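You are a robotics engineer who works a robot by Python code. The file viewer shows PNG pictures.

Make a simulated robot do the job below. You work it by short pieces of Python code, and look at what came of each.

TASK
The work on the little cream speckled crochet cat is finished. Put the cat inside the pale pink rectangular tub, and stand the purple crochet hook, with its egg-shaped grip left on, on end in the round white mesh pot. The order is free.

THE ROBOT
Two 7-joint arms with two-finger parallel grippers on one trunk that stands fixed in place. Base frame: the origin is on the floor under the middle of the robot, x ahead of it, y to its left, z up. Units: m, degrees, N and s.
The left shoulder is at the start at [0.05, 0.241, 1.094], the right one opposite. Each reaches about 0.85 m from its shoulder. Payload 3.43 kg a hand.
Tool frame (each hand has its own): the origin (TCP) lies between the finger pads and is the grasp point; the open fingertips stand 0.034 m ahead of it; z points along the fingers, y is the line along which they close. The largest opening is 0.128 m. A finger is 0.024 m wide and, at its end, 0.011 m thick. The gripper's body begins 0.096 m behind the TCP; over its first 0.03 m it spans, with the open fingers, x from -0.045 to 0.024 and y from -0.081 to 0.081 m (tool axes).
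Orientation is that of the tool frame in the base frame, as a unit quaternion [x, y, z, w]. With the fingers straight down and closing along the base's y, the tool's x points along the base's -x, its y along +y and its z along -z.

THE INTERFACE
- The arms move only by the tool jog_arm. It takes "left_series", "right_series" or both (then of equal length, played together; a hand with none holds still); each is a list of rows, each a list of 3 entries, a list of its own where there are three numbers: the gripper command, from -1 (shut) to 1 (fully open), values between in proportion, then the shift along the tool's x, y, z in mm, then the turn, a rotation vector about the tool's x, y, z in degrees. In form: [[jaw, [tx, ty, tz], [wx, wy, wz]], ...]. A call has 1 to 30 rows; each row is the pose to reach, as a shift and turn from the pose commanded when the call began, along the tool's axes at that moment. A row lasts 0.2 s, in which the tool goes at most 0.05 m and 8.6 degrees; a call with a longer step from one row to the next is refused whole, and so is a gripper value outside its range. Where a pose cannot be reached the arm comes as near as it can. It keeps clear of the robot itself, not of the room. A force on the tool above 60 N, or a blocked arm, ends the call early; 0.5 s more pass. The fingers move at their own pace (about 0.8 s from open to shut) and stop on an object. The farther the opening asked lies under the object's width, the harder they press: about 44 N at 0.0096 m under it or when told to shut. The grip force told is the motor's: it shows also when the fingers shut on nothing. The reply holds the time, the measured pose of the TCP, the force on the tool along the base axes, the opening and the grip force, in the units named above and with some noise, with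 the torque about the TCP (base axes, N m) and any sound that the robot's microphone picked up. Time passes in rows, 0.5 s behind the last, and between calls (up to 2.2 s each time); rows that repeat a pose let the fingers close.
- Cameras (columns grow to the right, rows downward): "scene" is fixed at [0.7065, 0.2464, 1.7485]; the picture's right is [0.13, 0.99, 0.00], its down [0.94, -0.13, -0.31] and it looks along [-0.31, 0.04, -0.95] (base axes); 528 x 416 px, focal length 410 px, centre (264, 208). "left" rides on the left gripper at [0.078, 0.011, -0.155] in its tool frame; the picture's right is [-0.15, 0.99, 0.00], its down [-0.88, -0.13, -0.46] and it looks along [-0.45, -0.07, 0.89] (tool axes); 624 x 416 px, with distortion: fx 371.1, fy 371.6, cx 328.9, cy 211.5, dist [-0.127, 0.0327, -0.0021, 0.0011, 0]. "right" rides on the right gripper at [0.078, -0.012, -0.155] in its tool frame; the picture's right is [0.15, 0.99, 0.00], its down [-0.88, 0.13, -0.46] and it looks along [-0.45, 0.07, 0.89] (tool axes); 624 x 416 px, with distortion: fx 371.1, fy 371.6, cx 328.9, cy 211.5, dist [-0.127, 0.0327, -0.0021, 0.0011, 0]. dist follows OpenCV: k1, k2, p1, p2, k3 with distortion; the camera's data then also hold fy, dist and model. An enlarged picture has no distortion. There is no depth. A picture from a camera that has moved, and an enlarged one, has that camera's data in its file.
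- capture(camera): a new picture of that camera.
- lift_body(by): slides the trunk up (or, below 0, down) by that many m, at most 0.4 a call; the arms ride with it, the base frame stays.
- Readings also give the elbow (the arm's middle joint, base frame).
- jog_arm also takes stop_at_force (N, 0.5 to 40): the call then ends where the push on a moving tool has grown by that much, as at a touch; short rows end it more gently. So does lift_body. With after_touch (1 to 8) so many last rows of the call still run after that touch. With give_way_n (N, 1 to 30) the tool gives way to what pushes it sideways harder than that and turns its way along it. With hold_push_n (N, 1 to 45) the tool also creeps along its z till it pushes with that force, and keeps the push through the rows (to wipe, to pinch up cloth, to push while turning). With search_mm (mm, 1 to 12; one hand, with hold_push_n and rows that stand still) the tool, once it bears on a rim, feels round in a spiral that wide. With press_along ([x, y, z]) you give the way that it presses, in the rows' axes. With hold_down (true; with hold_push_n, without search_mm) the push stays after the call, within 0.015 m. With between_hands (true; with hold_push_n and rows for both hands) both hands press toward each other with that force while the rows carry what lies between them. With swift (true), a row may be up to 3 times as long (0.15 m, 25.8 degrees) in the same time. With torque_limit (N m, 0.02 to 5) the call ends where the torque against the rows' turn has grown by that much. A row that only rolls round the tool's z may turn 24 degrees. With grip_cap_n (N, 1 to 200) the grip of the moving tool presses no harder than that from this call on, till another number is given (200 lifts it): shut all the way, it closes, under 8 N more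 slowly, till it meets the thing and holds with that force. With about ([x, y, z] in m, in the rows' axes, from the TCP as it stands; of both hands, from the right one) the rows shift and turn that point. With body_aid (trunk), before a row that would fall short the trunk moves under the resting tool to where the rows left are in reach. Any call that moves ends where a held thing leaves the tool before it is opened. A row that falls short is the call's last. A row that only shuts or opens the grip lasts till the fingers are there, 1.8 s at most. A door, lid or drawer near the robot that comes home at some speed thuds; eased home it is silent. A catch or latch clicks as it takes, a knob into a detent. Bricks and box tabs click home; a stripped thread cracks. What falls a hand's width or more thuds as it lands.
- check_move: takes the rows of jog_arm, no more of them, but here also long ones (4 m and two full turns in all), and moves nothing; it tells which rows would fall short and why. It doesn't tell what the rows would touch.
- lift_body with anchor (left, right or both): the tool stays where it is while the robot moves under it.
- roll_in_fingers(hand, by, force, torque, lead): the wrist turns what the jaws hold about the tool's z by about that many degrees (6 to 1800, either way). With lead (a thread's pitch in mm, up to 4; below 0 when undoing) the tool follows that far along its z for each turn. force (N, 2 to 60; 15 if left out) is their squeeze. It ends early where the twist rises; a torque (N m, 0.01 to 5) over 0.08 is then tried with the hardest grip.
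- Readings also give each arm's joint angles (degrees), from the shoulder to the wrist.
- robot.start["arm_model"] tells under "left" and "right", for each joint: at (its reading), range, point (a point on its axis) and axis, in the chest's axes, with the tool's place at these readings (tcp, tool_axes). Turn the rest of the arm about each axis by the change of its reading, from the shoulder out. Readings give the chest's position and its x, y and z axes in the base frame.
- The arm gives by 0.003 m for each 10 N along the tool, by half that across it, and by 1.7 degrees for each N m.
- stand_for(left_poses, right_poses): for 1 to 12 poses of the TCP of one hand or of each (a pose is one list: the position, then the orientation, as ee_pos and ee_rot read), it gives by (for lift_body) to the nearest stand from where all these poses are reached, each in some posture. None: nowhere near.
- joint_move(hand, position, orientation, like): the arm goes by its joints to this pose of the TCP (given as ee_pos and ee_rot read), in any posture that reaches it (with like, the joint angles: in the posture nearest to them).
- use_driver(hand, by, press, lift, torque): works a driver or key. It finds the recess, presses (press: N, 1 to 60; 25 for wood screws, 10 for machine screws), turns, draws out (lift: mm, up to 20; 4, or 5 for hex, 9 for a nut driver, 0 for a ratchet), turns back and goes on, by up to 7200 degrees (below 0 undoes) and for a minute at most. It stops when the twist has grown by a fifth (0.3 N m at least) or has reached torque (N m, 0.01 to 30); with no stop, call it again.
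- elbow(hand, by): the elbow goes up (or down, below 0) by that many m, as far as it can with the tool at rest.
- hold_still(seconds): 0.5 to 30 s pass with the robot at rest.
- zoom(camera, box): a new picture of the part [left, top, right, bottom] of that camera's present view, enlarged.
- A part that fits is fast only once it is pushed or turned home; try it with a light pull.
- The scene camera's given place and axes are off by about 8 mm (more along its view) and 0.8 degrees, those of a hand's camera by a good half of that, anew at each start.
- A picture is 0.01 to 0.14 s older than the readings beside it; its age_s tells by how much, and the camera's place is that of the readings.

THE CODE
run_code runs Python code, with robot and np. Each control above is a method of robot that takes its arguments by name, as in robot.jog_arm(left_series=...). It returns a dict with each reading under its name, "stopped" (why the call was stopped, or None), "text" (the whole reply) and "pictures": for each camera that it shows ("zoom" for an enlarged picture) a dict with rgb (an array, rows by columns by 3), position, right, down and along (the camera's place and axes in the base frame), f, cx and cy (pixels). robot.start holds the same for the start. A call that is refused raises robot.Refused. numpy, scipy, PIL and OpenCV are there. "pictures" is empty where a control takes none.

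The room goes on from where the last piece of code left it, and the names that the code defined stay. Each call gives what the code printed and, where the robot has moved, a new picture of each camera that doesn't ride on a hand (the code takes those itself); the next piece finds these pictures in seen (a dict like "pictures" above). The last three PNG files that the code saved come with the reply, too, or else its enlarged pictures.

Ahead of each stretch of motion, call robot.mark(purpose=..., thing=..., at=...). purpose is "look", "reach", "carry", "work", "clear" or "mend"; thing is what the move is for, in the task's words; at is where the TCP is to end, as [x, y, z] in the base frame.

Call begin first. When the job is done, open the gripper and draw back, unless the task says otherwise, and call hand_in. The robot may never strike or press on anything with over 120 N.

Request:
begin()

```text
The code runs in /workdir/runs/start0.
time_s: 0.0
left_ee_pos: [0.3591, 0.5133, 1.0719]
left_ee_rot: [-0.001, 1.0, 0.001, -0.001]
left_wrist_force: [0.2, 0.0, -0.7]
left_torque: [0.02, 0.03, 0.0]
left_width: 0.1281
left_grasp_force: 0.0
left_joint angles: [1.2, 115.8, 12.5, 88.7, 116.2, -102.9, 4.4]
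left_elbow: [0.0662, 0.5194, 1.2314]
right_ee_pos: [0.3725, 0.0167, 1.1228]
right_ee_rot: [0.001, 1.0, 0.0, 0.0]
right_wrist_force: [-0.2, 0.2, -0.1]
right_torque: [0.03, -0.04, 0.02]
right_width: 0.1278
right_grasp_force: 0.0
right_joint angles: [114.5, 5.1, -69.7, 80.6, -67.4, 114.4, -95.1]
right_elbow: [0.329, -0.2515, 1.2306]
trunk travel left (down, up): [-0.265, 0.136]
chest position: [-0.0001, -0.0011, 1.0929]
chest axes: [[1.0, 0.0, 0.0], [0.0, 1.0, 0.0], [0.0, 0.0, 1.0]]
at 0 s; pictures: scene
```

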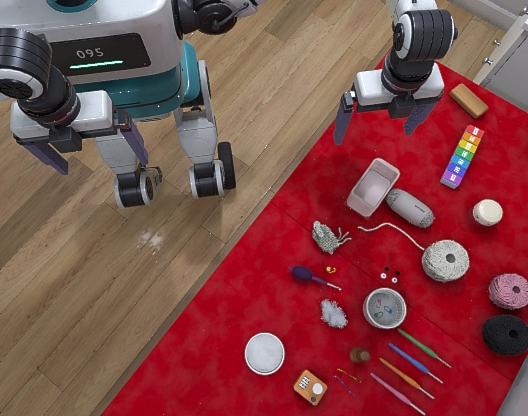

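```python
from PIL import Image
import cv2
print(robot.start.keys())
print({k:(v if k!='rgb' else v.shape) for k,v in robot.start['pictures']['scene'].items()})
def save(p,name,scale=1):
    im=Image.fromarray(np.asarray(p['rgb']).astype(np.uint8))
    if scale!=1: im=im.resize((int(im.width*scale),int(im.height*scale)),Image.LANCZOS)
    im.save(name)
def meta(p): return {k:(v if k!='rgb' else v.shape) for k,v in p.items()}
z1=robot.zoom(camera='scene',box=[230,130,528,416])['pictures']['zoom']; save(z1,'z1.png',2); print(meta(z1))
z2=robot.zoom(camera='scene',box=[280,205,380,305])['pictures']['zoom']; save(z2,'z2.png',2); print(meta(z2))
z3=robot.zoom(camera='scene',box=[340,265,430,345])['pictures']['zoom']; save(z3,'z3.png',2); print(meta(z3))
print(robot.start['arm_model'])
```

```text
dict_keys(['stopped', 'text', 'time_s', 'left_ee_pos', 'left_ee_rot', 'left_wrist_force', 'left_torque', 'left_width', 'left_grasp_force', 'left_joint angles', 'left_elbow', 'right_ee_pos', 'right_ee_rot', 'right_wrist_force', 'right_torque', 'right_width', 'right_grasp_force', 'right_joint angles', 'right_elbow', 'trunk travel left (down, up)', 'chest position', 'chest axes', 'pictures', 'arm_model'])
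{'position': array([0.7065, 0.2464, 1.7485]), 'right': array([0.1323, 0.9912, 0.    ]), 'down': array([ 0.9426, -0.1258, -0.3095]), 'along': array([-0.3068,  0.0409, -0.9509]), 'f': 410.5, 'cx': 264.0, 'cy': 208.0, 'age_s': 0.041, 'rgb': (416, 528, 3)}
{'position': array([0.7065, 0.2464, 1.7485]), 'right': array([0.1323, 0.9912, 0.    ]), 'down': array([ 0.9426, -0.1258, -0.3095]), 'along': array([-0.3068,  0.0409, -0.9509]), 'f': 597.1, 'cx': 144.0, 'cy': 113.5, 'age_s': 0.041, 'rgb': (416, 528, 3)}
{'position': array([0.7065, 0.2464, 1.7485]), 'right': array([0.1323, 0.9912, 0.    ]), 'down': array([ 0.9426, -0.1258, -0.3095]), 'along': array([-0.3068,  0.0409, -0.9509]), 'f': 1707.7, 'cx': -10.6, 'cy': 12.5, 'age_s': 0.041, 'rgb': (416, 528, 3)}
{'position': array([0.7065, 0.2464, 1.7485]), 'right': array([0.1323, 0.9912, 0.    ]), 'down': array([ 0.9426, -0.1258, -0.3095]), 'along': array([-0.3068,  0.0409, -0.9509]), 'f': 2134.7, 'cx': -365.2, 'cy': -296.4, 'age_s': 0.041, 'rgb': (416, 528, 3)}
{'left': {'at': [1.2, 115.8, 12.47, 88.72, 116.19, -102.93, 4.45], 'range': [[-66.0, 170.0], [-23.0, 147.0], [-147.0, 147.0], [2.0, 144.0], [-164.0, 164.0], [-115.0, 115.0], [-172.0, 172.0]], 'point': [[0.05, 0.1767, 0.0], [0.05, 0.2411, 0.0], [0.0492, 0.3249, 0.0405], [0.0666, 0.5184, 0.1392], [0.1593, 0.5293, 0.1694], [0.3575, 0.5142, 0.2152], [0.3575, 0.5142, 0.1602]], 'axis': [[0.0, -1.0, 0.0], [0.9998, 0.0, 0.021], [0.0091, -0.9003, -0.4352], [0.2344, 0.425, -0.8743], [-0.9717, 0.0739, -0.2245], [-0.0758, -0.9971, -0.0003], [-0.0007, -0.0003, 1.0]], 'slides': [False, False, False, False, False, False, False], 'tcp': [0.3577, 0.5143, -0.0208], 'tool_axes': [[-1.0, -0.0018, -0.0007], [-0.0018, 1.0, 0.0003], [0.0007, 0.0003, -1.0]]}, 'right': {'at': [114.46, 5.13, -69.72, 80.64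, -67.4, 114.36, -95.1], 'range': [[-66.0, 170.0], [-23.0, 147.0], [-147.0, 147.0], [2.0, 144.0], [-164.0, 164.0], [-115.0, 115.0], [-172.0, 172.0]], 'point': [[0.05, -0.1768, 0.0], [0.05, -0.2412, 0.0], [0.1343, -0.2495, 0.0384], [0.3297, -0.2502, 0.1349], [0.3556, -0.1679, 0.1815], [0.3722, 0.0172, 0.2657], [0.3722, 0.0172, 0.2107]], 'axis': [[0.0, -1.0, 0.0], [0.4141, 0.0, -0.9102], [0.9066, -0.0894, 0.4124], [-0.4166, -0.3453, 0.841], [0.0812, 0.9072, 0.4127], [-0.996, 0.0891, 0.0001], [-0.0001, 0.0002, -1.0]], 'slides': [False, False, False, False, False, False, False], 'tcp': [0.3721, 0.0172, 0.0297], 'tool_axes': [[-1.0, 0.0001, 0.0001], [0.0001, 1.0, 0.0002], [-0.0001, 0.0002, -1.0]]}}
at 0 s; pictures: z1.png, z2.png, z3.png
```

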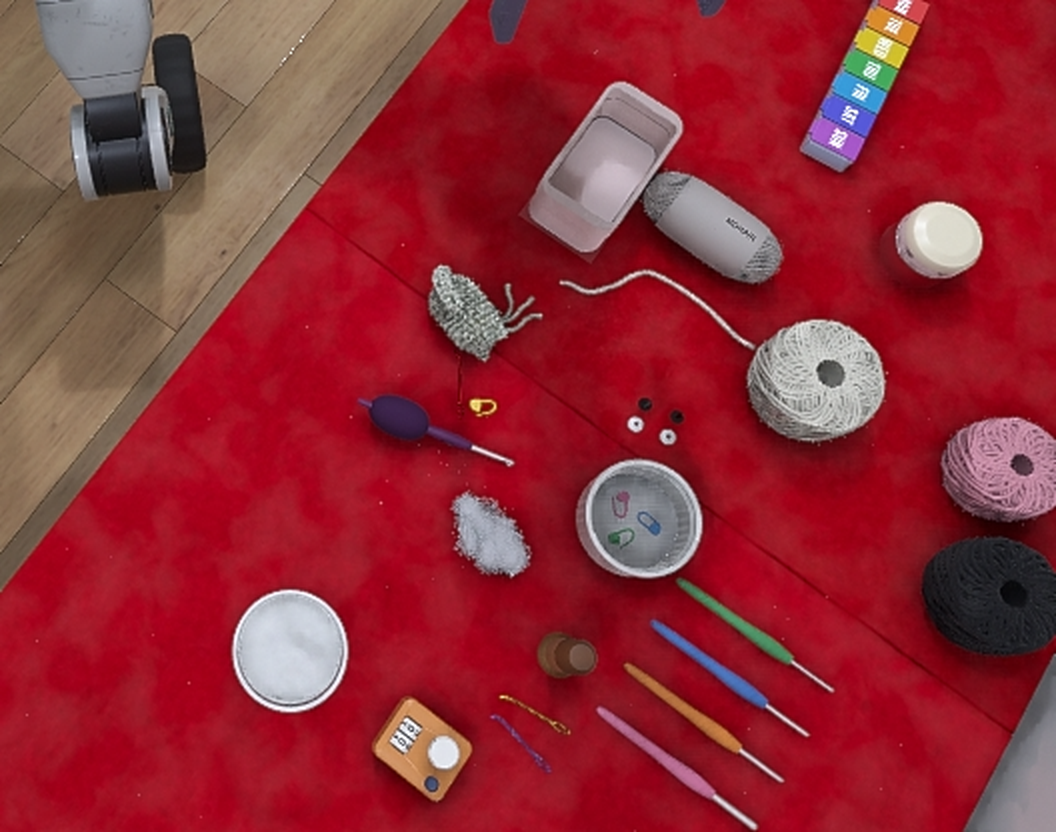

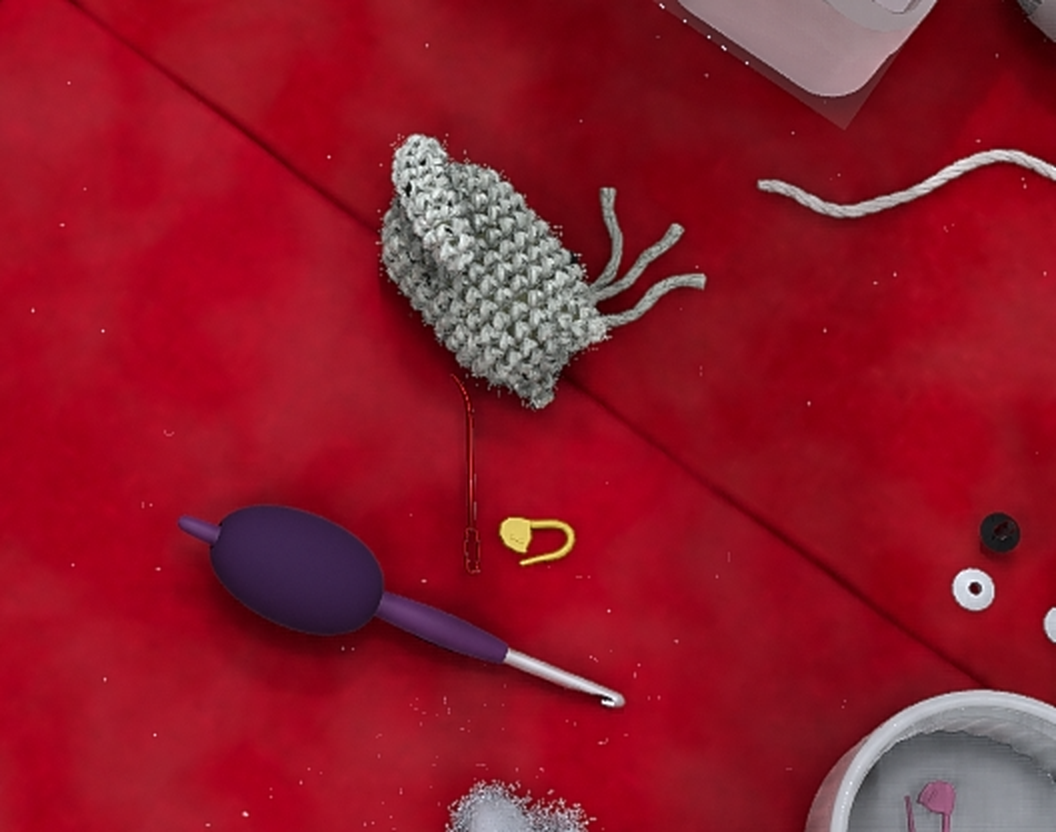

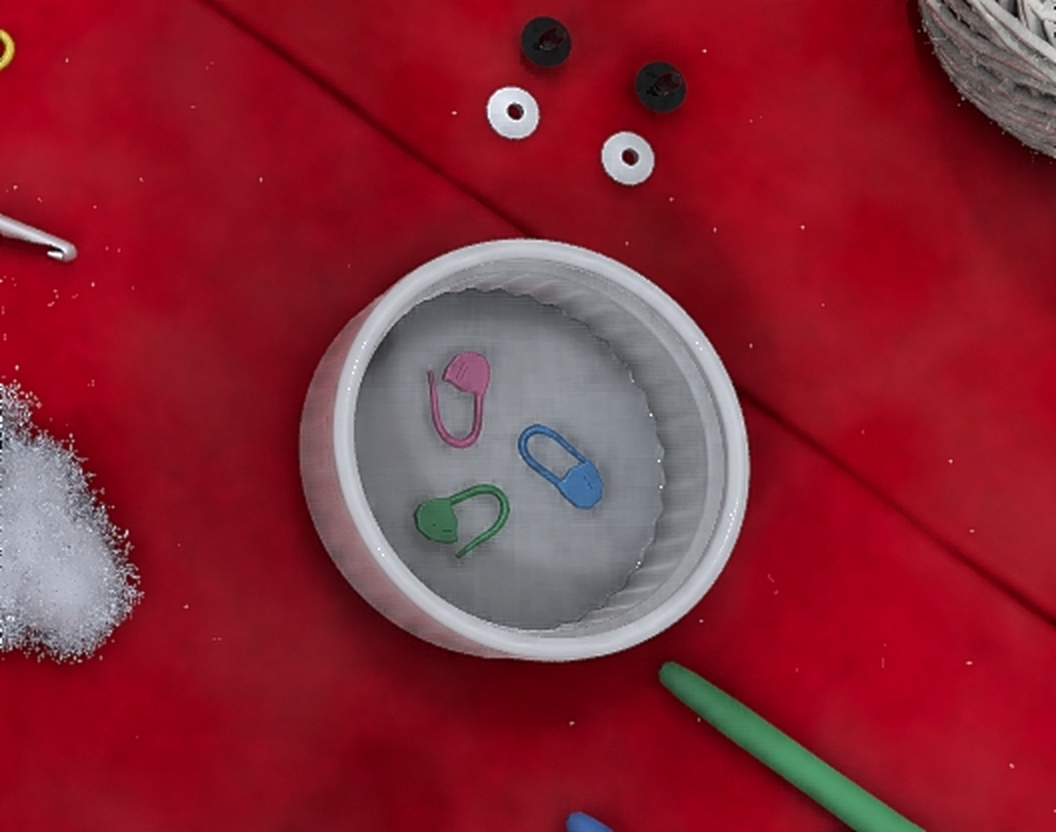

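```python
L0=robot.capture(camera='left')['pictures']['left']; save(L0,'l0.png',2); print(meta(L0))
R0=robot.capture(camera='right')['pictures']['right']; save(R0,'r0.png',2); print(meta(R0))
z4=robot.zoom(camera='scene',box=[220,315,310,390])['pictures']['zoom']; save(z4,'z4.png',2); print(meta(z4))
```

```text
{'position': array([0.2796, 0.5269, 1.228 ]), 'right': array([ 1.460e-01,  9.893e-01, -4.000e-04]), 'down': array([ 0.8808, -0.1297,  0.4553]), 'along': array([ 0.4504, -0.0669, -0.8903]), 'f': 371.1, 'cx': 328.9, 'cy': 211.5, 'fy': 371.6, 'dist': array([-0.127 ,  0.0327, -0.0021,  0.0011,  0.    ]), 'model': 'radial', 'age_s': 0.03, 'rgb': (416, 624, 3)}
{'position': array([0.2948, 0.0053, 1.2799]), 'right': array([-1.459e-01,  9.893e-01, -1.000e-04]), 'down': array([0.8803, 0.1298, 0.4564]), 'along': array([ 0.4515,  0.0665, -0.8898]), 'f': 371.1, 'cx': 328.9, 'cy': 211.5, 'fy': 371.6, 'dist': array([-0.127 ,  0.0327, -0.0021,  0.0011,  0.    ]), 'model': 'radial', 'age_s': 0.029, 'rgb': (416, 624, 3)}
{'position': array([0.7065, 0.2464, 1.7485]), 'right': array([0.1323, 0.9912, 0.    ]), 'down': array([ 0.9426, -0.1258, -0.3095]), 'along': array([-0.3068,  0.0409, -0.9509]), 'f': 2277.0, 'cx': 258.5, 'cy': -593.5, 'age_s': 0.041, 'rgb': (416, 528, 3)}
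at 0 s; pictures: l0.png, r0.png, z4.png
```

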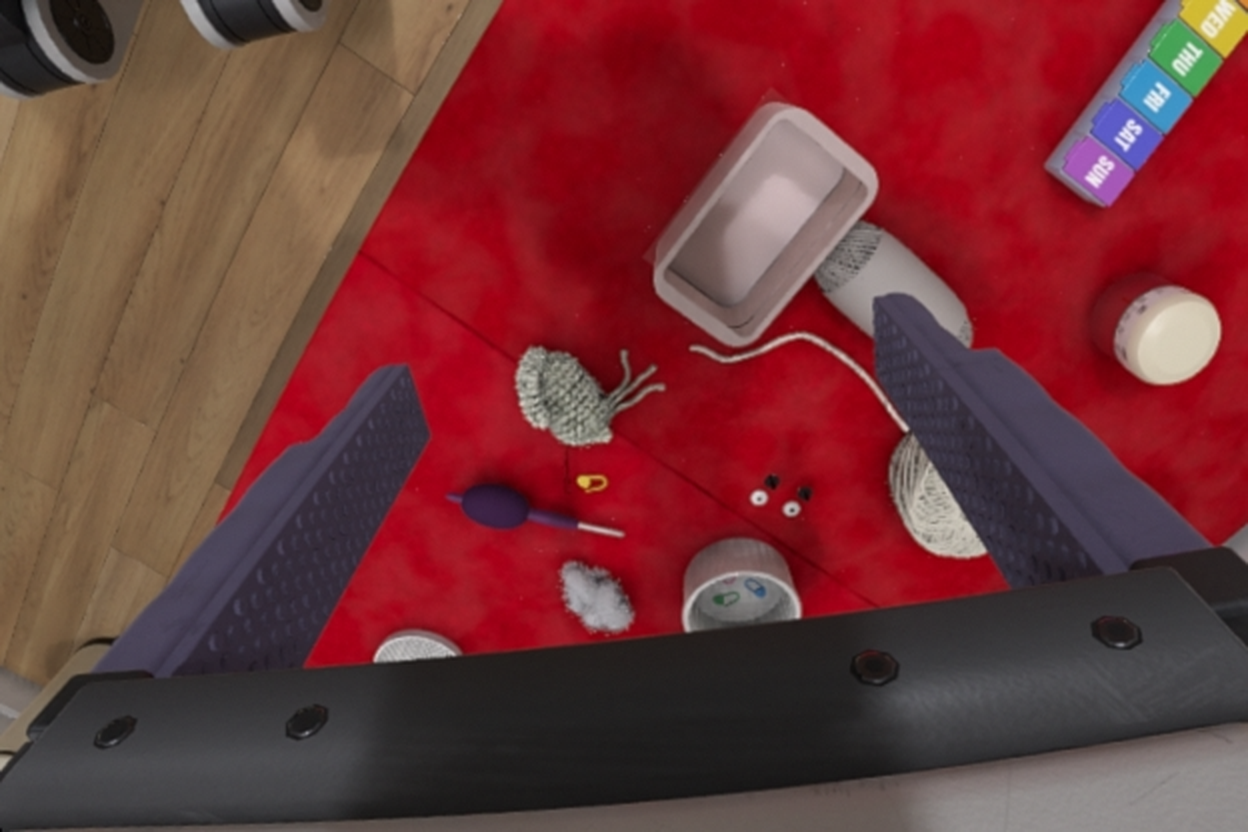

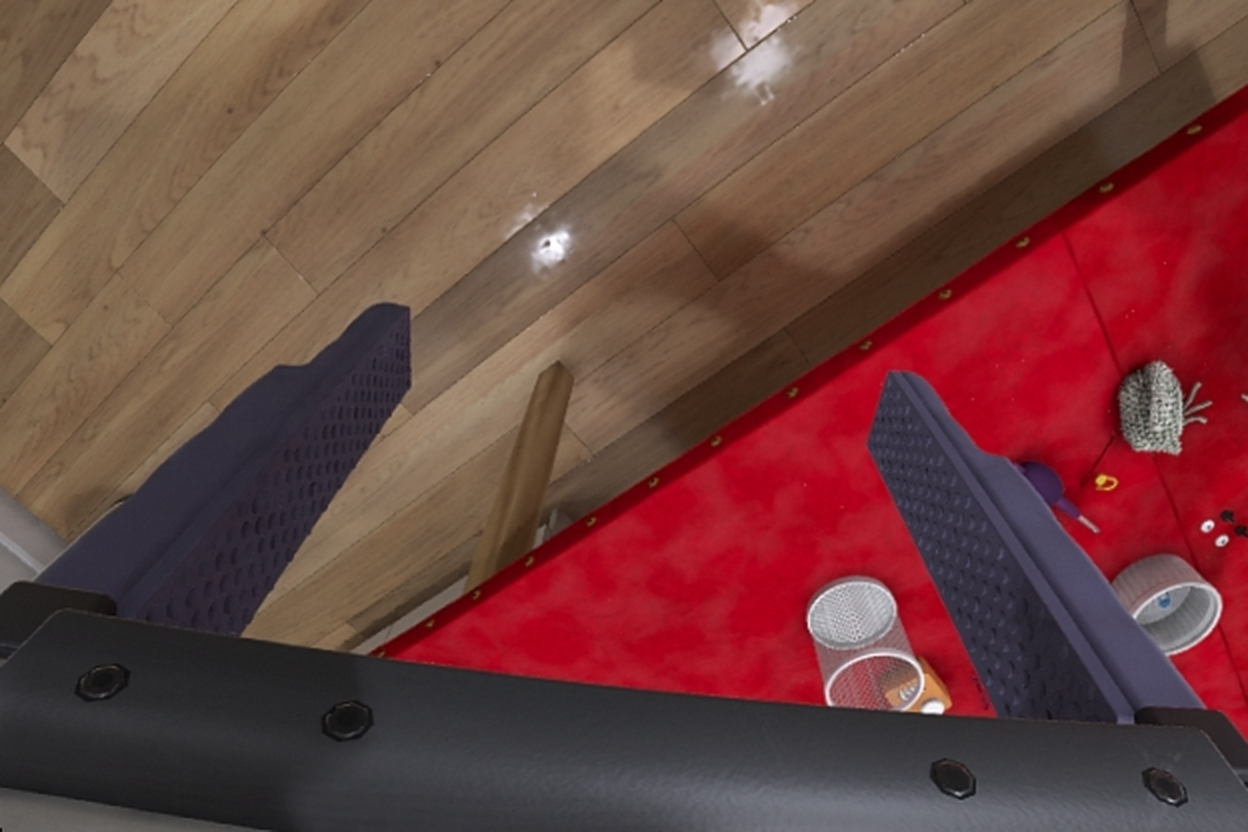

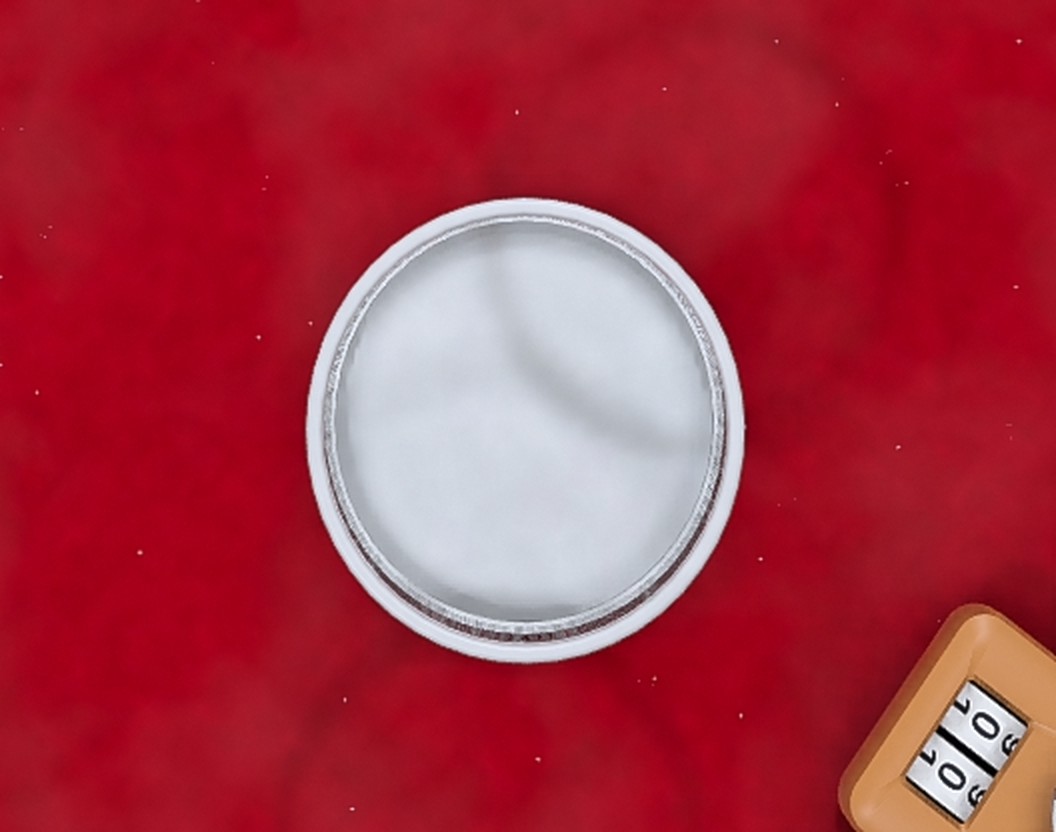

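```python
zr1=robot.zoom(camera='right',box=[385,275,495,365])['pictures']['zoom']; save(zr1,'zr1.png',2); print(meta(zr1))
zr2=robot.zoom(camera='right',box=[490,165,624,285])['pictures']['zoom']; save(zr2,'zr2.png',2); print(meta(zr2))
zl1=robot.zoom(camera='left',box=[205,160,355,280])['pictures']['zoom']; save(zl1,'zl1.png',2); print(meta(zl1))
```

```text
{'position': array([0.2948, 0.0053, 1.2799]), 'right': array([-1.459e-01,  9.893e-01, -1.000e-04]), 'down': array([0.8803, 0.1298, 0.4564]), 'along': array([ 0.4515,  0.0665, -0.8898]), 'f': 1577.8, 'cx': -178.4, 'cy': -271.7, 'age_s': 0.029, 'rgb': (414, 624, 3)}
{'position': array([0.2948, 0.0053, 1.2799]), 'right': array([-1.459e-01,  9.893e-01, -1.000e-04]), 'down': array([0.8803, 0.1298, 0.4564]), 'along': array([ 0.4515,  0.0665, -0.8898]), 'f': 1181.9, 'cx': -460.3, 'cy': 157.8, 'age_s': 0.029, 'rgb': (414, 624, 3)}
{'position': array([0.2796, 0.5269, 1.228 ]), 'right': array([ 1.460e-01,  9.893e-01, -4.000e-04]), 'down': array([ 0.8808, -0.1297,  0.4553]), 'along': array([ 0.4504, -0.0669, -0.8903]), 'f': 1258.6, 'cx': 482.0, 'cy': 176.8, 'age_s': 0.03, 'rgb': (414, 624, 3)}
at 0 s; pictures: zr1.png, zr2.png, zl1.png
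```

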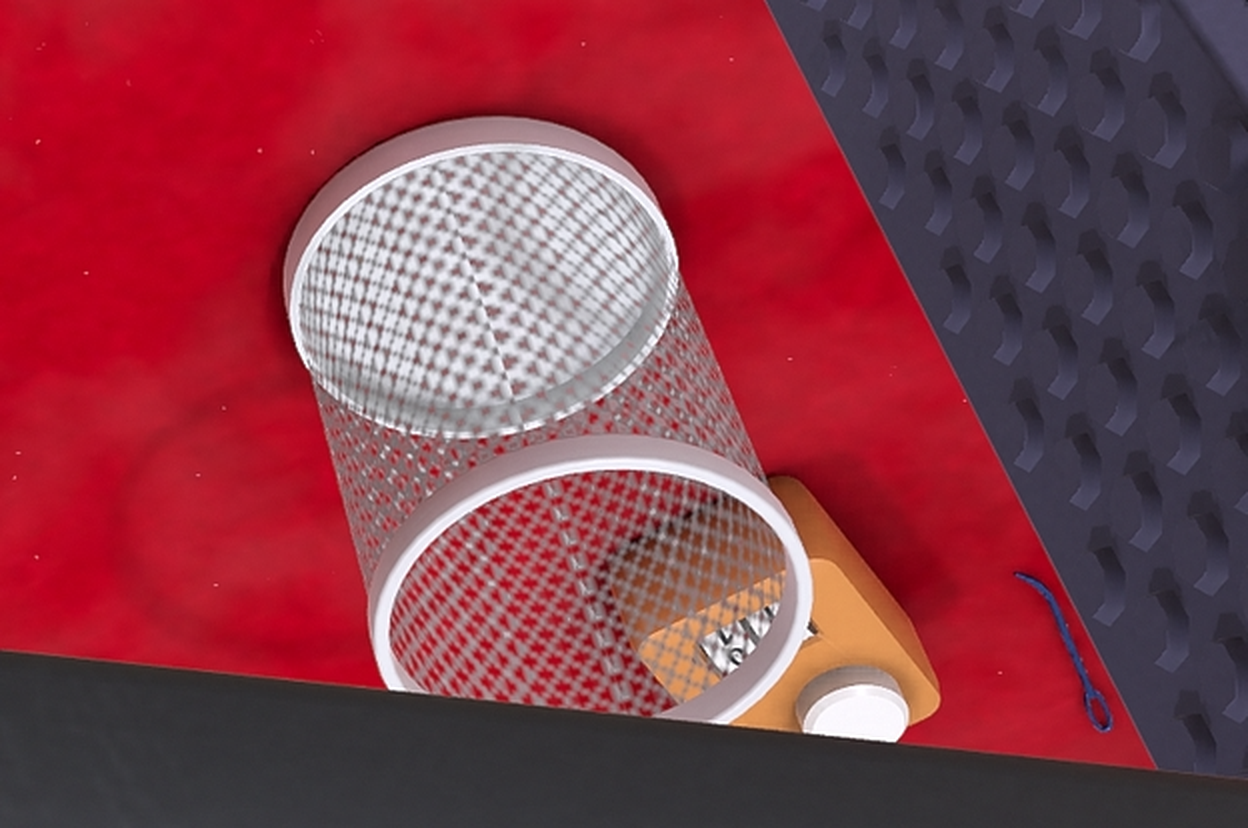

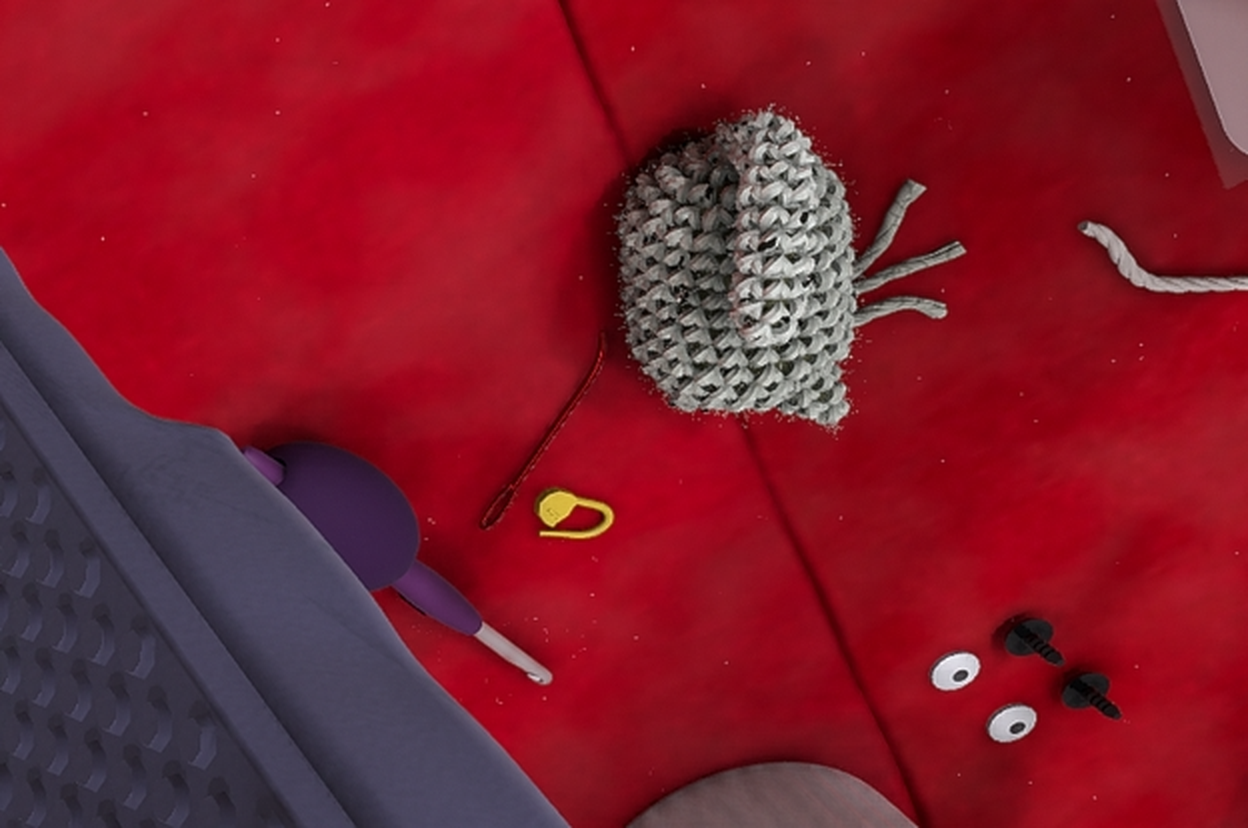

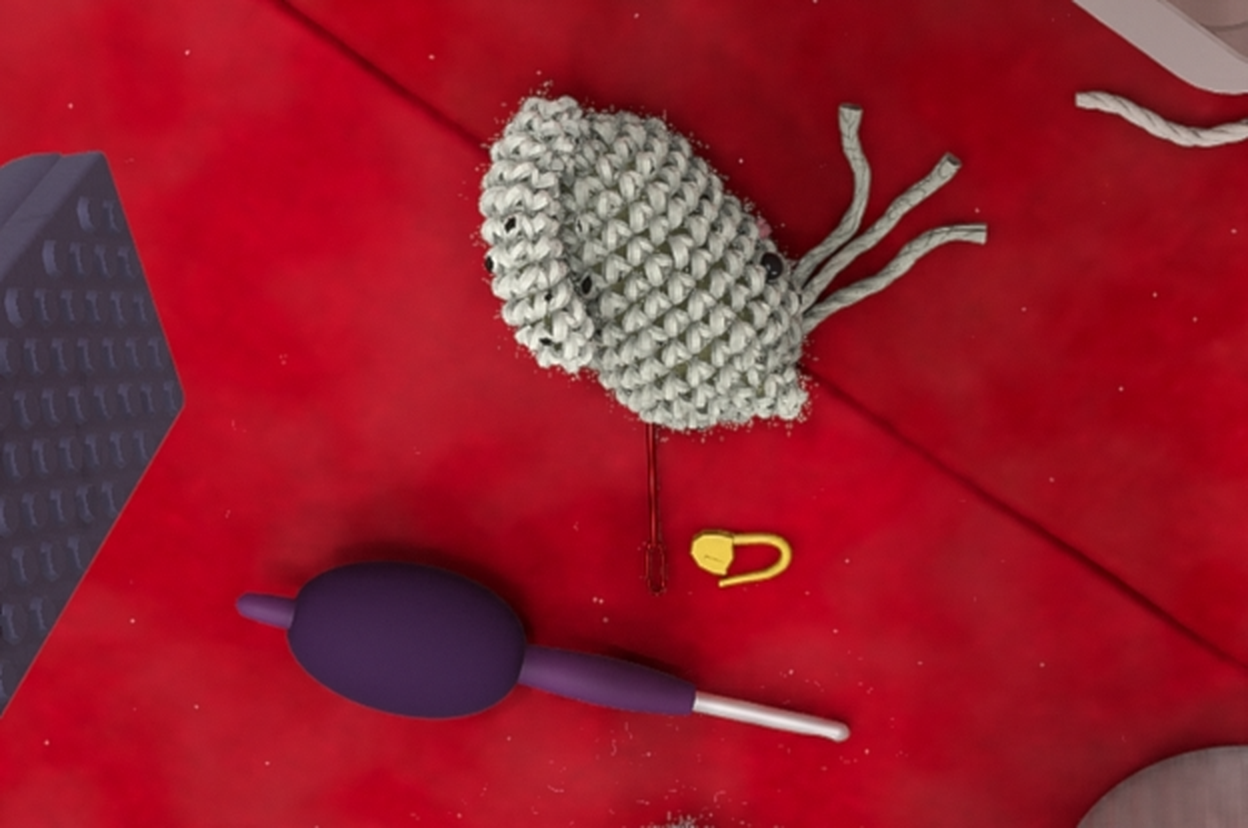

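```python
from scipy.spatial.transform import Rotation as Rot
np.set_printoptions(precision=4,suppress=True)
def ray(p,u,v,s=2):
    u=u/s; v=v/s
    if 'dist' in p and p.get('dist') is not None:
        K=np.array([[p['f'],0,p['cx']],[0,p['fy'],p['cy']],[0,0,1]])
        x,y=cv2.undistortPoints(np.array([[[u,v]]],float),K,np.array(p['dist']))[0,0]
    else:
        x=(u-p['cx'])/p['f']; y=(v-p['cy'])/p['f']
    d=np.array(p['right'])*x+np.array(p['down'])*y+np.array(p['along'])
    return np.array(p['position'],float),d/np.linalg.norm(d)
def tri(*rs):
    A=np.zeros((3,3));b=np.zeros(3)
    for o,d in rs:
        M=np.eye(3)-np.outer(d,d);A+=M;b+=M@o
    X=np.linalg.solve(A,b)
    return X,[round(1000*np.linalg.norm(np.cross(X-o,d)),1) for o,d in rs]
def onz(r,z):
    o,d=r; return o+d*(z-o[2])/d[2]
def proj(p,X,s=2):
    q=np.asarray(X)-p['position']; x=q@p['right']/(q@p['along']); y=q@p['down']/(q@p['along'])
    if 'dist' in p:
        k1,k2,p1,p2,k3=p['dist']; r2=x*x+y*y; f=1+k1*r2+k2*r2*r2
        x,y=x*f+2*p1*x*y+p2*(r2+2*x*x), y*f+p1*(r2+2*y*y)+2*p2*x*y
        return np.array([x*p['f']+p['cx'],y*p['fy']+p['cy']]).T*s
    return np.array([x*p['f']+p['cx'],y*p['f']+p['cy']]).T*s
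F={'needle_eye':[(z2,472,572),(zl1,657,594),(zr2,486,528)],
'needle_tip':[(z2,453,376),(zr2,602,335)],
'marker':[(z2,515,534),(zl1,712,553),(zr2,556,507)],
'tip':[(z2,623,702),(zl1,848,734),(zr2,549,681)],
'junc':[(z2,505,655),(zl1,694,702),(zr2,479,628)],
'butt':[(z2,179,522),(zl1,237,604)],
'egg':[(z2,297,570),(zl1,407,639)],
'yarn':[(z2,759,185),(zl1,1076,100),(zr2,1081,228)],
's1':[(z2,608,188),(zl1,851,105),(zr2,917,184)],
's2':[(z2,681,229),(zl1,955,160),(zr2,962,247)],
's3':[(z2,705,281),(zl1,986,233),(zr2,945,310)],
'ear':[(z2,541,404),(zl1,797,412),(zr2,835,420)],
'washer':[(z2,974,589),(zr2,955,671),(L0,759,497)],
'washer2':[(z3,628,158),(zr2,1012,722),(L0,792,509)],
}
for k,v in F.items():
    print(k,*tri(*[ray(*a) for a in v]))
    if len(v)==3: print('    ',[tri(ray(*v[i]),ray(*v[j]))[0] for i,j in ((0,1),(0,2),(1,2))])
zl2=robot.zoom(camera='left',box=[305,35,465,185])['pictures']['zoom']; save(zl2,'zl2.png',2)
z5=robot.zoom(camera='scene',box=[330,148,430,228])['pictures']['zoom']; save(z5,'z5.png',2)
```

```text
needle_eye [0.5691 0.4135 0.7552] [np.float64(4.6), np.float64(1.8), np.float64(3.3)]
     [array([0.5708, 0.412 , 0.7489]), array([0.5689, 0.411 , 0.7595]), array([0.5675, 0.4157, 0.7572])]
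needle_tip [0.511  0.4156 0.7599] [np.float64(3.7), np.float64(3.7)]
marker [0.5599 0.4278 0.7563] [np.float64(4.7), np.float64(1.9), np.float64(3.4)]
     [array([0.5616, 0.4264, 0.7497]), array([0.5597, 0.4252, 0.7606]), array([0.5581, 0.43  , 0.7584])]
tip [0.6119 0.4495 0.7566] [np.float64(4.4), np.float64(1.9), np.float64(3.1)]
     [array([0.6137, 0.4483, 0.7507]), array([0.6115, 0.4469, 0.7607]), array([0.6101, 0.4514, 0.7585])]
junc [0.5945 0.4178 0.7628] [np.float64(5.0), np.float64(2.1), np.float64(3.8)]
     [array([0.5965, 0.4161, 0.7555]), array([0.5943, 0.4152, 0.7677]), array([0.5922, 0.42  , 0.7653])]
butt [0.5482 0.327  0.769 ] [np.float64(1.5), np.float64(1.5)]
egg [0.5655 0.3592 0.7637] [np.float64(1.6), np.float64(1.6)]
yarn [0.4656 0.5198 0.7569] [np.float64(5.1), np.float64(2.3), np.float64(3.2)]
     [array([0.4668, 0.5195, 0.7489]), array([0.4659, 0.5161, 0.7615]), array([0.4643, 0.522 , 0.7589])]
s1 [0.4605 0.4749 0.7562] [np.float64(5.2), np.float64(2.4), np.float64(3.3)]
     [array([0.4616, 0.4741, 0.7478]), array([0.4608, 0.4712, 0.7615]), array([0.4593, 0.4774, 0.7581])]
s2 [0.4753 0.4942 0.756 ] [np.float64(5.3), np.float64(2.0), np.float64(3.7)]
     [array([0.4769, 0.4934, 0.7476]), array([0.4756, 0.491 , 0.7603]), array([0.4735, 0.4962, 0.7586])]
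s3 [0.492  0.4981 0.7565] [np.float64(5.4), np.float64(2.0), np.float64(3.8)]
     [array([0.4938, 0.4974, 0.7482]), array([0.4922, 0.4949, 0.7608]), array([0.4901, 0.5002, 0.7593])]
ear [0.5185 0.4515 0.7795] [np.float64(20.4), np.float64(6.8), np.float64(15.2)]
     [array([0.5268, 0.4463, 0.7492]), array([0.5186, 0.4418, 0.794 ]), array([0.5095, 0.4595, 0.7903])]
washer [0.593  0.5565 0.7561] [np.float64(4.3), np.float64(3.1), np.float64(1.9)]
     [array([0.593 , 0.5536, 0.76  ]), array([0.5948, 0.5564, 0.7498]), array([0.5911, 0.5578, 0.7584])]
washer2 [0.6069 0.5804 0.7564] [np.float64(4.4), np.float64(3.0), np.float64(1.8)]
     [array([0.6067, 0.5775, 0.7597]), array([0.6088, 0.5804, 0.7508]), array([0.6051, 0.5818, 0.7585])]
at 0 s; pictures: zl2.png, z5.png
```

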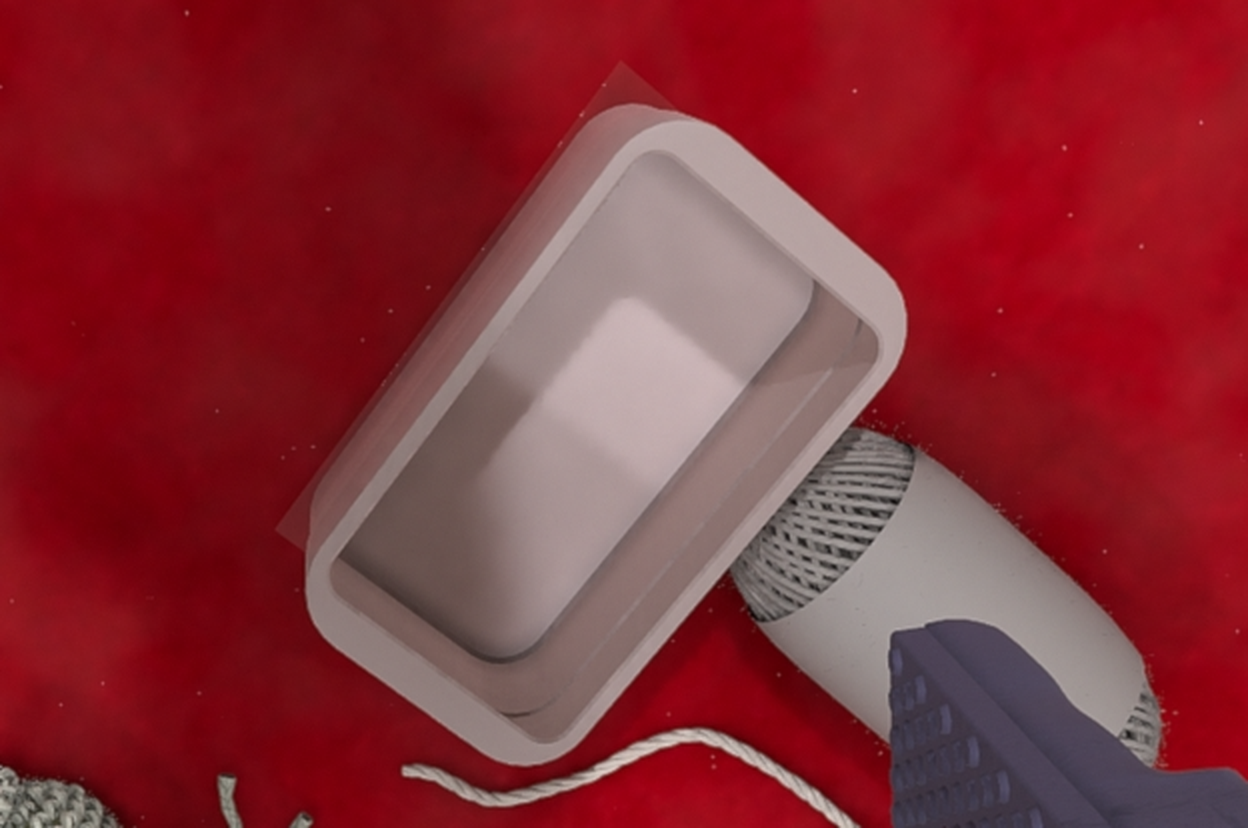

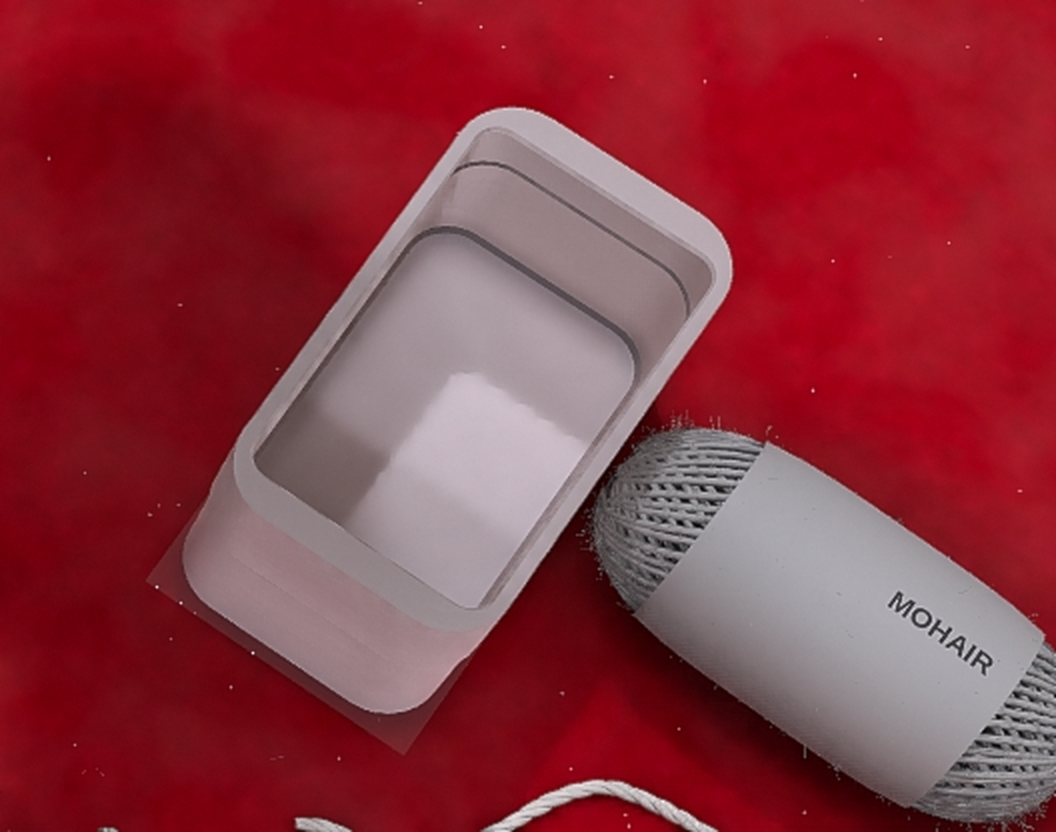

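```python
from scipy.optimize import least_squares
for p in (z1,z2,z3,z4,z5): p['cam']='scene'
for p in (zl1,zl2,L0): p['cam']='left'
for p in (zr1,zr2,R0): p['cam']='right'
F.pop('ear')
F['sq1']=[(z5,146,580),(zl2,277,529)]
F['bneedle']=[(z1,491,716),(zr1,1016,575)]
F['bneedle2']=[(z1,549,771),(zr1,1106,730)]
F['butn']=[(z1,443,752),(zr1,855,717)]
CE={'scene':np.zeros(6),'left':np.zeros(6),'right':np.zeros(6)}
def cor(p,ce=None):
    e=(ce or CE)[p['cam']]
    M=np.array([p['right'],p['down'],p['along']]).T
    M2=M@Rot.from_rotvec(e[3:]).as_matrix()
    q=dict(p); q['position']=np.array(p['position'])+M@e[:3]; q['right'],q['down'],q['along']=M2.T
    return q
def cray(p,u,v,s=2): return ray(cor(p),u,v,s)
def ctri(*a): return tri(*[cray(*x) for x in a])
def BA(F,extra=None):
    names=list(F)
    X0=np.concatenate([tri(*[ray(*a) for a in F[k]])[0] for k in names])
    sig={'scene':np.array([.005,.005,.008]+[np.radians(.5)]*3),'left':np.array([.003]*3+[np.radians(.3)]*3),'right':np.array([.003]*3+[np.radians(.3)]*3)}
    def res(x):
        ce={c:x[6*i:6*i+6] for i,c in enumerate(sig)}
        r=[ce[c]/sig[c] for c in sig]
        P={k:x[18+3*i:21+3*i] for i,k in enumerate(names)}
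        for k in names:
            for (p,u,v) in F[k]:
                r.append((proj(cor(p,ce),P[k])-[u,v])/np.hypot(1.5,p['f']*2*0.0007))
        if extra: r.append(extra(P))
        return np.concatenate(r)
    s=least_squares(res,np.concatenate([np.zeros(18),X0]),x_scale=0.005,loss='soft_l1',f_scale=2)
    for i,c in enumerate(sig): CE[c]=s.x[6*i:6*i+6]
    P={k:s.x[18+3*i:21+3*i] for i,k in enumerate(names)}
    print('cost',s.cost,{c:(np.round(e[:3]*1000,1),np.round(np.degrees(e[3:]),2)) for c,e in CE.items()})
    return P
flat=['needle_eye','needle_tip','sq1','bneedle','bneedle2']
def ex(P):
    z=np.array([P[k][2] for k in flat]); return (z-z.mean())/0.0007
P=BA(F,ex)
for k in P: print(k,P[k],ctri(*F[k])[1])
for a,b in zip([(487,120),(723,268),(476,617),(247,462)],[(652,138),(890,342),(553,755),(318,585)]):
    print('tub',ctri((z5,*a),(zl2,*b)))
print('pot top',ctri((z4,526,430),(zr1,591,603)))
print('pot bot',ctri((z4,524,421),(zr1,483,291)))
print('cat',ctri((z2,490,275),(zl1,645,268),(zr2,738,280)))
print('tail end',ctri((z2,452,250),(zl1,556,335),(zr2,768,310)))
print('tail root',ctri((z2,420,160),(zl1,545,130),(zr2,765,145)))
print('ear',ctri((z2,604,330),(zl1,797,412),(zr2,835,420)))
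```

```text
cost 5.07743062698737 {'scene': (array([ 0.9, -0.5, -2.1]), array([0.21, 0.26, 0.35])), 'left': (array([-0.4,  0.3, -1.8]), array([-0.05, -0.03, -0.1 ])), 'right': (array([-0.1, -0.4,  2.1]), array([-0.04, -0.1 , -0.04]))}
needle_eye [0.5689 0.4143 0.7555] [np.float64(0.2), np.float64(0.3), np.float64(0.2)]
needle_tip [0.5107 0.4194 0.7554] [np.float64(0.1), np.float64(0.1)]
marker [0.5596 0.4287 0.7566] [np.float64(0.1), np.float64(0.1), np.float64(0.1)]
tip [0.6118 0.4503 0.7567] [np.float64(0.2), np.float64(0.2), np.float64(0.1)]
junc [0.594  0.4187 0.7634] [np.float64(0.6), np.float64(0.4), np.float64(0.5)]
butt [0.5457 0.3303 0.7768] [np.float64(0.0), np.float64(0.0)]
egg [0.5631 0.362  0.7712] [np.float64(0.0), np.float64(0.0)]
yarn [0.4658 0.5214 0.7559] [np.float64(0.3), np.float64(0.1), np.float64(0.2)]
s1 [0.4605 0.4763 0.7557] [np.float64(0.2), np.float64(0.1), np.float64(0.3)]
s2 [0.4752 0.4954 0.7557] [np.float64(0.3), np.float64(0.3), np.float64(0.4)]
s3 [0.4919 0.4994 0.7563] [np.float64(0.5), np.float64(0.2), np.float64(0.6)]
washer [0.5936 0.5581 0.755 ] [np.float64(0.3), np.float64(0.1), np.float64(0.4)]
washer2 [0.6076 0.5823 0.7547] [np.float64(0.1), np.float64(0.4), np.float64(0.3)]
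sq1 [0.399  0.4987 0.7552] [np.float64(0.3), np.float64(0.3)]
bneedle [0.7985 0.3941 0.7552] [np.float64(0.6), np.float64(0.6)]
bneedle2 [0.843  0.4316 0.7554] [np.float64(0.0), np.float64(0.0)]
butn [0.815  0.3505 0.7862] [np.float64(0.1), np.float64(0.1)]
tub (array([0.3174, 0.5853, 0.8222]), [np.float64(0.5), np.float64(0.5)])
tub (array([0.3625, 0.6309, 0.8226]), [np.float64(0.4), np.float64(0.4)])
tub (array([0.4398, 0.5547, 0.8239]), [np.float64(0.9), np.float64(0.9)])
tub (array([0.395 , 0.5097, 0.8234]), [np.float64(0.2), np.float64(0.2)])
pot top (array([0.7277, 0.2482, 0.8481]), [np.float64(0.1), np.float64(0.1)])
pot bot (array([0.7279, 0.248 , 0.7631]), [np.float64(0.1), np.float64(0.1)])
cat (array([0.4846, 0.4321, 0.7713]), [np.float64(1.1), np.float64(1.8), np.float64(0.9)])
tail end (array([0.4819, 0.4181, 0.7998]), [np.float64(1.0), np.float64(0.7), np.float64(1.0)])
tail root (array([0.4494, 0.4184, 0.7762]), [np.float64(0.6), np.float64(0.6), np.float64(0.7)])
ear (array([0.5104, 0.4585, 0.7888]), [np.float64(0.9), np.float64(0.3), np.float64(0.8)])
at 0 s; pictures: none, as the robot has not moved
```

```python
def zoom(cam,box,name=None):
    p=robot.zoom(camera=cam,box=[int(b) for b in box])['pictures']['zoom']; p['cam']=cam
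    if name: save(p,name,2)
    return p
def cap(cam,name=None):
    p=robot.capture(camera=cam)['pictures'][cam]; p['cam']=cam
    if name: save(p,name,2)
    return p
cs=zoom('scene',[286,204,374,273]); cl=zoom('left',[235,163,339,232]); cr=zoom('right',[520,169,624,238])
def mask(p):
    a=np.asarray(p['rgb']).astype(float)
    m=((a[...,1]>0.55*a[...,0])).astype(np.uint8)
    m=cv2.morphologyEx(m,cv2.MORPH_CLOSE,np.ones((3,3),np.uint8))
    cn,_=cv2.findContours(m,cv2.RETR_EXTERNAL,cv2.CHAIN_APPROX_NONE)
    m=np.zeros_like(m); cv2.drawContours(m,cn,-1,1,-1)
    return cv2.morphologyEx(m,cv2.MORPH_OPEN,cv2.getStructuringElement(cv2.MORPH_ELLIPSE,(19,19)))
g=np.stack(np.meshgrid(np.arange(.42,.55,.001),np.arange(.38,.50,.001),np.arange(.754,.83,.001),indexing='ij'),-1).reshape(-1,3)
ok=np.ones(len(g),bool)
for p in (cs,cl,cr):
    m=mask(p); uv=np.round(proj(cor(p),g,1)).astype(int)
    ins=(uv[:,0]>=0)&(uv[:,0]<m.shape[1])&(uv[:,1]>=0)&(uv[:,1]<m.shape[0])
    o=np.zeros(len(g),bool); o[ins]=m[uv[ins,1],uv[ins,0]]>0; ok&=o
H=g[ok]; print(len(H),H.mean(0),H.min(0),H.max(0))
for az in range(0,180,10):
    a=np.array([np.cos(np.radians(az)),np.sin(np.radians(az)),0]); t=(H-H.mean(0))@a; print(az,round(t.min(),4),round(t.max(),4),round(np.ptp(t),4))
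V=ok.reshape(len(np.arange(.42,.55,.001)),len(np.arange(.38,.50,.001)),-1)
tiles=[np.pad(V[:,:,k]*200,1,constant_values=90) for k in range(2,62,5)]
im=np.vstack([np.hstack(tiles[i*4:i*4+4]) for i in range(3)]).astype(np.uint8)
Image.fromarray(im).resize((im.shape[1]*2,im.shape[0]*2)).save('hull.png')
Image.fromarray(np.hstack([np.asarray(p['rgb'])[:414] for p in (cs,cl,cr)]).astype(np.uint8)).save('cats.png')
zf=zoom('scene',[320,55,460,160],'zf.png')
```

```text
124888 [0.4826 0.4303 0.7779] [0.443 0.402 0.754] [0.524 0.467 0.825]
0 -0.0396 0.0414 0.081
10 -0.0414 0.043 0.0845
20 -0.042 0.0433 0.0853
30 -0.0415 0.0424 0.0839
40 -0.04 0.0405 0.0804
50 -0.0377 0.0403 0.078
60 -0.0348 0.0396 0.0744
70 -0.0311 0.0389 0.07
80 -0.0295 0.038 0.0675
90 -0.0283 0.0367 0.065
100 -0.0276 0.0347 0.0623
110 -0.0261 0.0316 0.0577
120 -0.0251 0.0277 0.0528
130 -0.0261 0.0263 0.0525
140 -0.0285 0.0281 0.0566
150 -0.0312 0.0296 0.0608
160 -0.0356 0.0337 0.0693
170 -0.0391 0.0372 0.0763
at 0 s; pictures: hull.png, cats.png, zf.png
```

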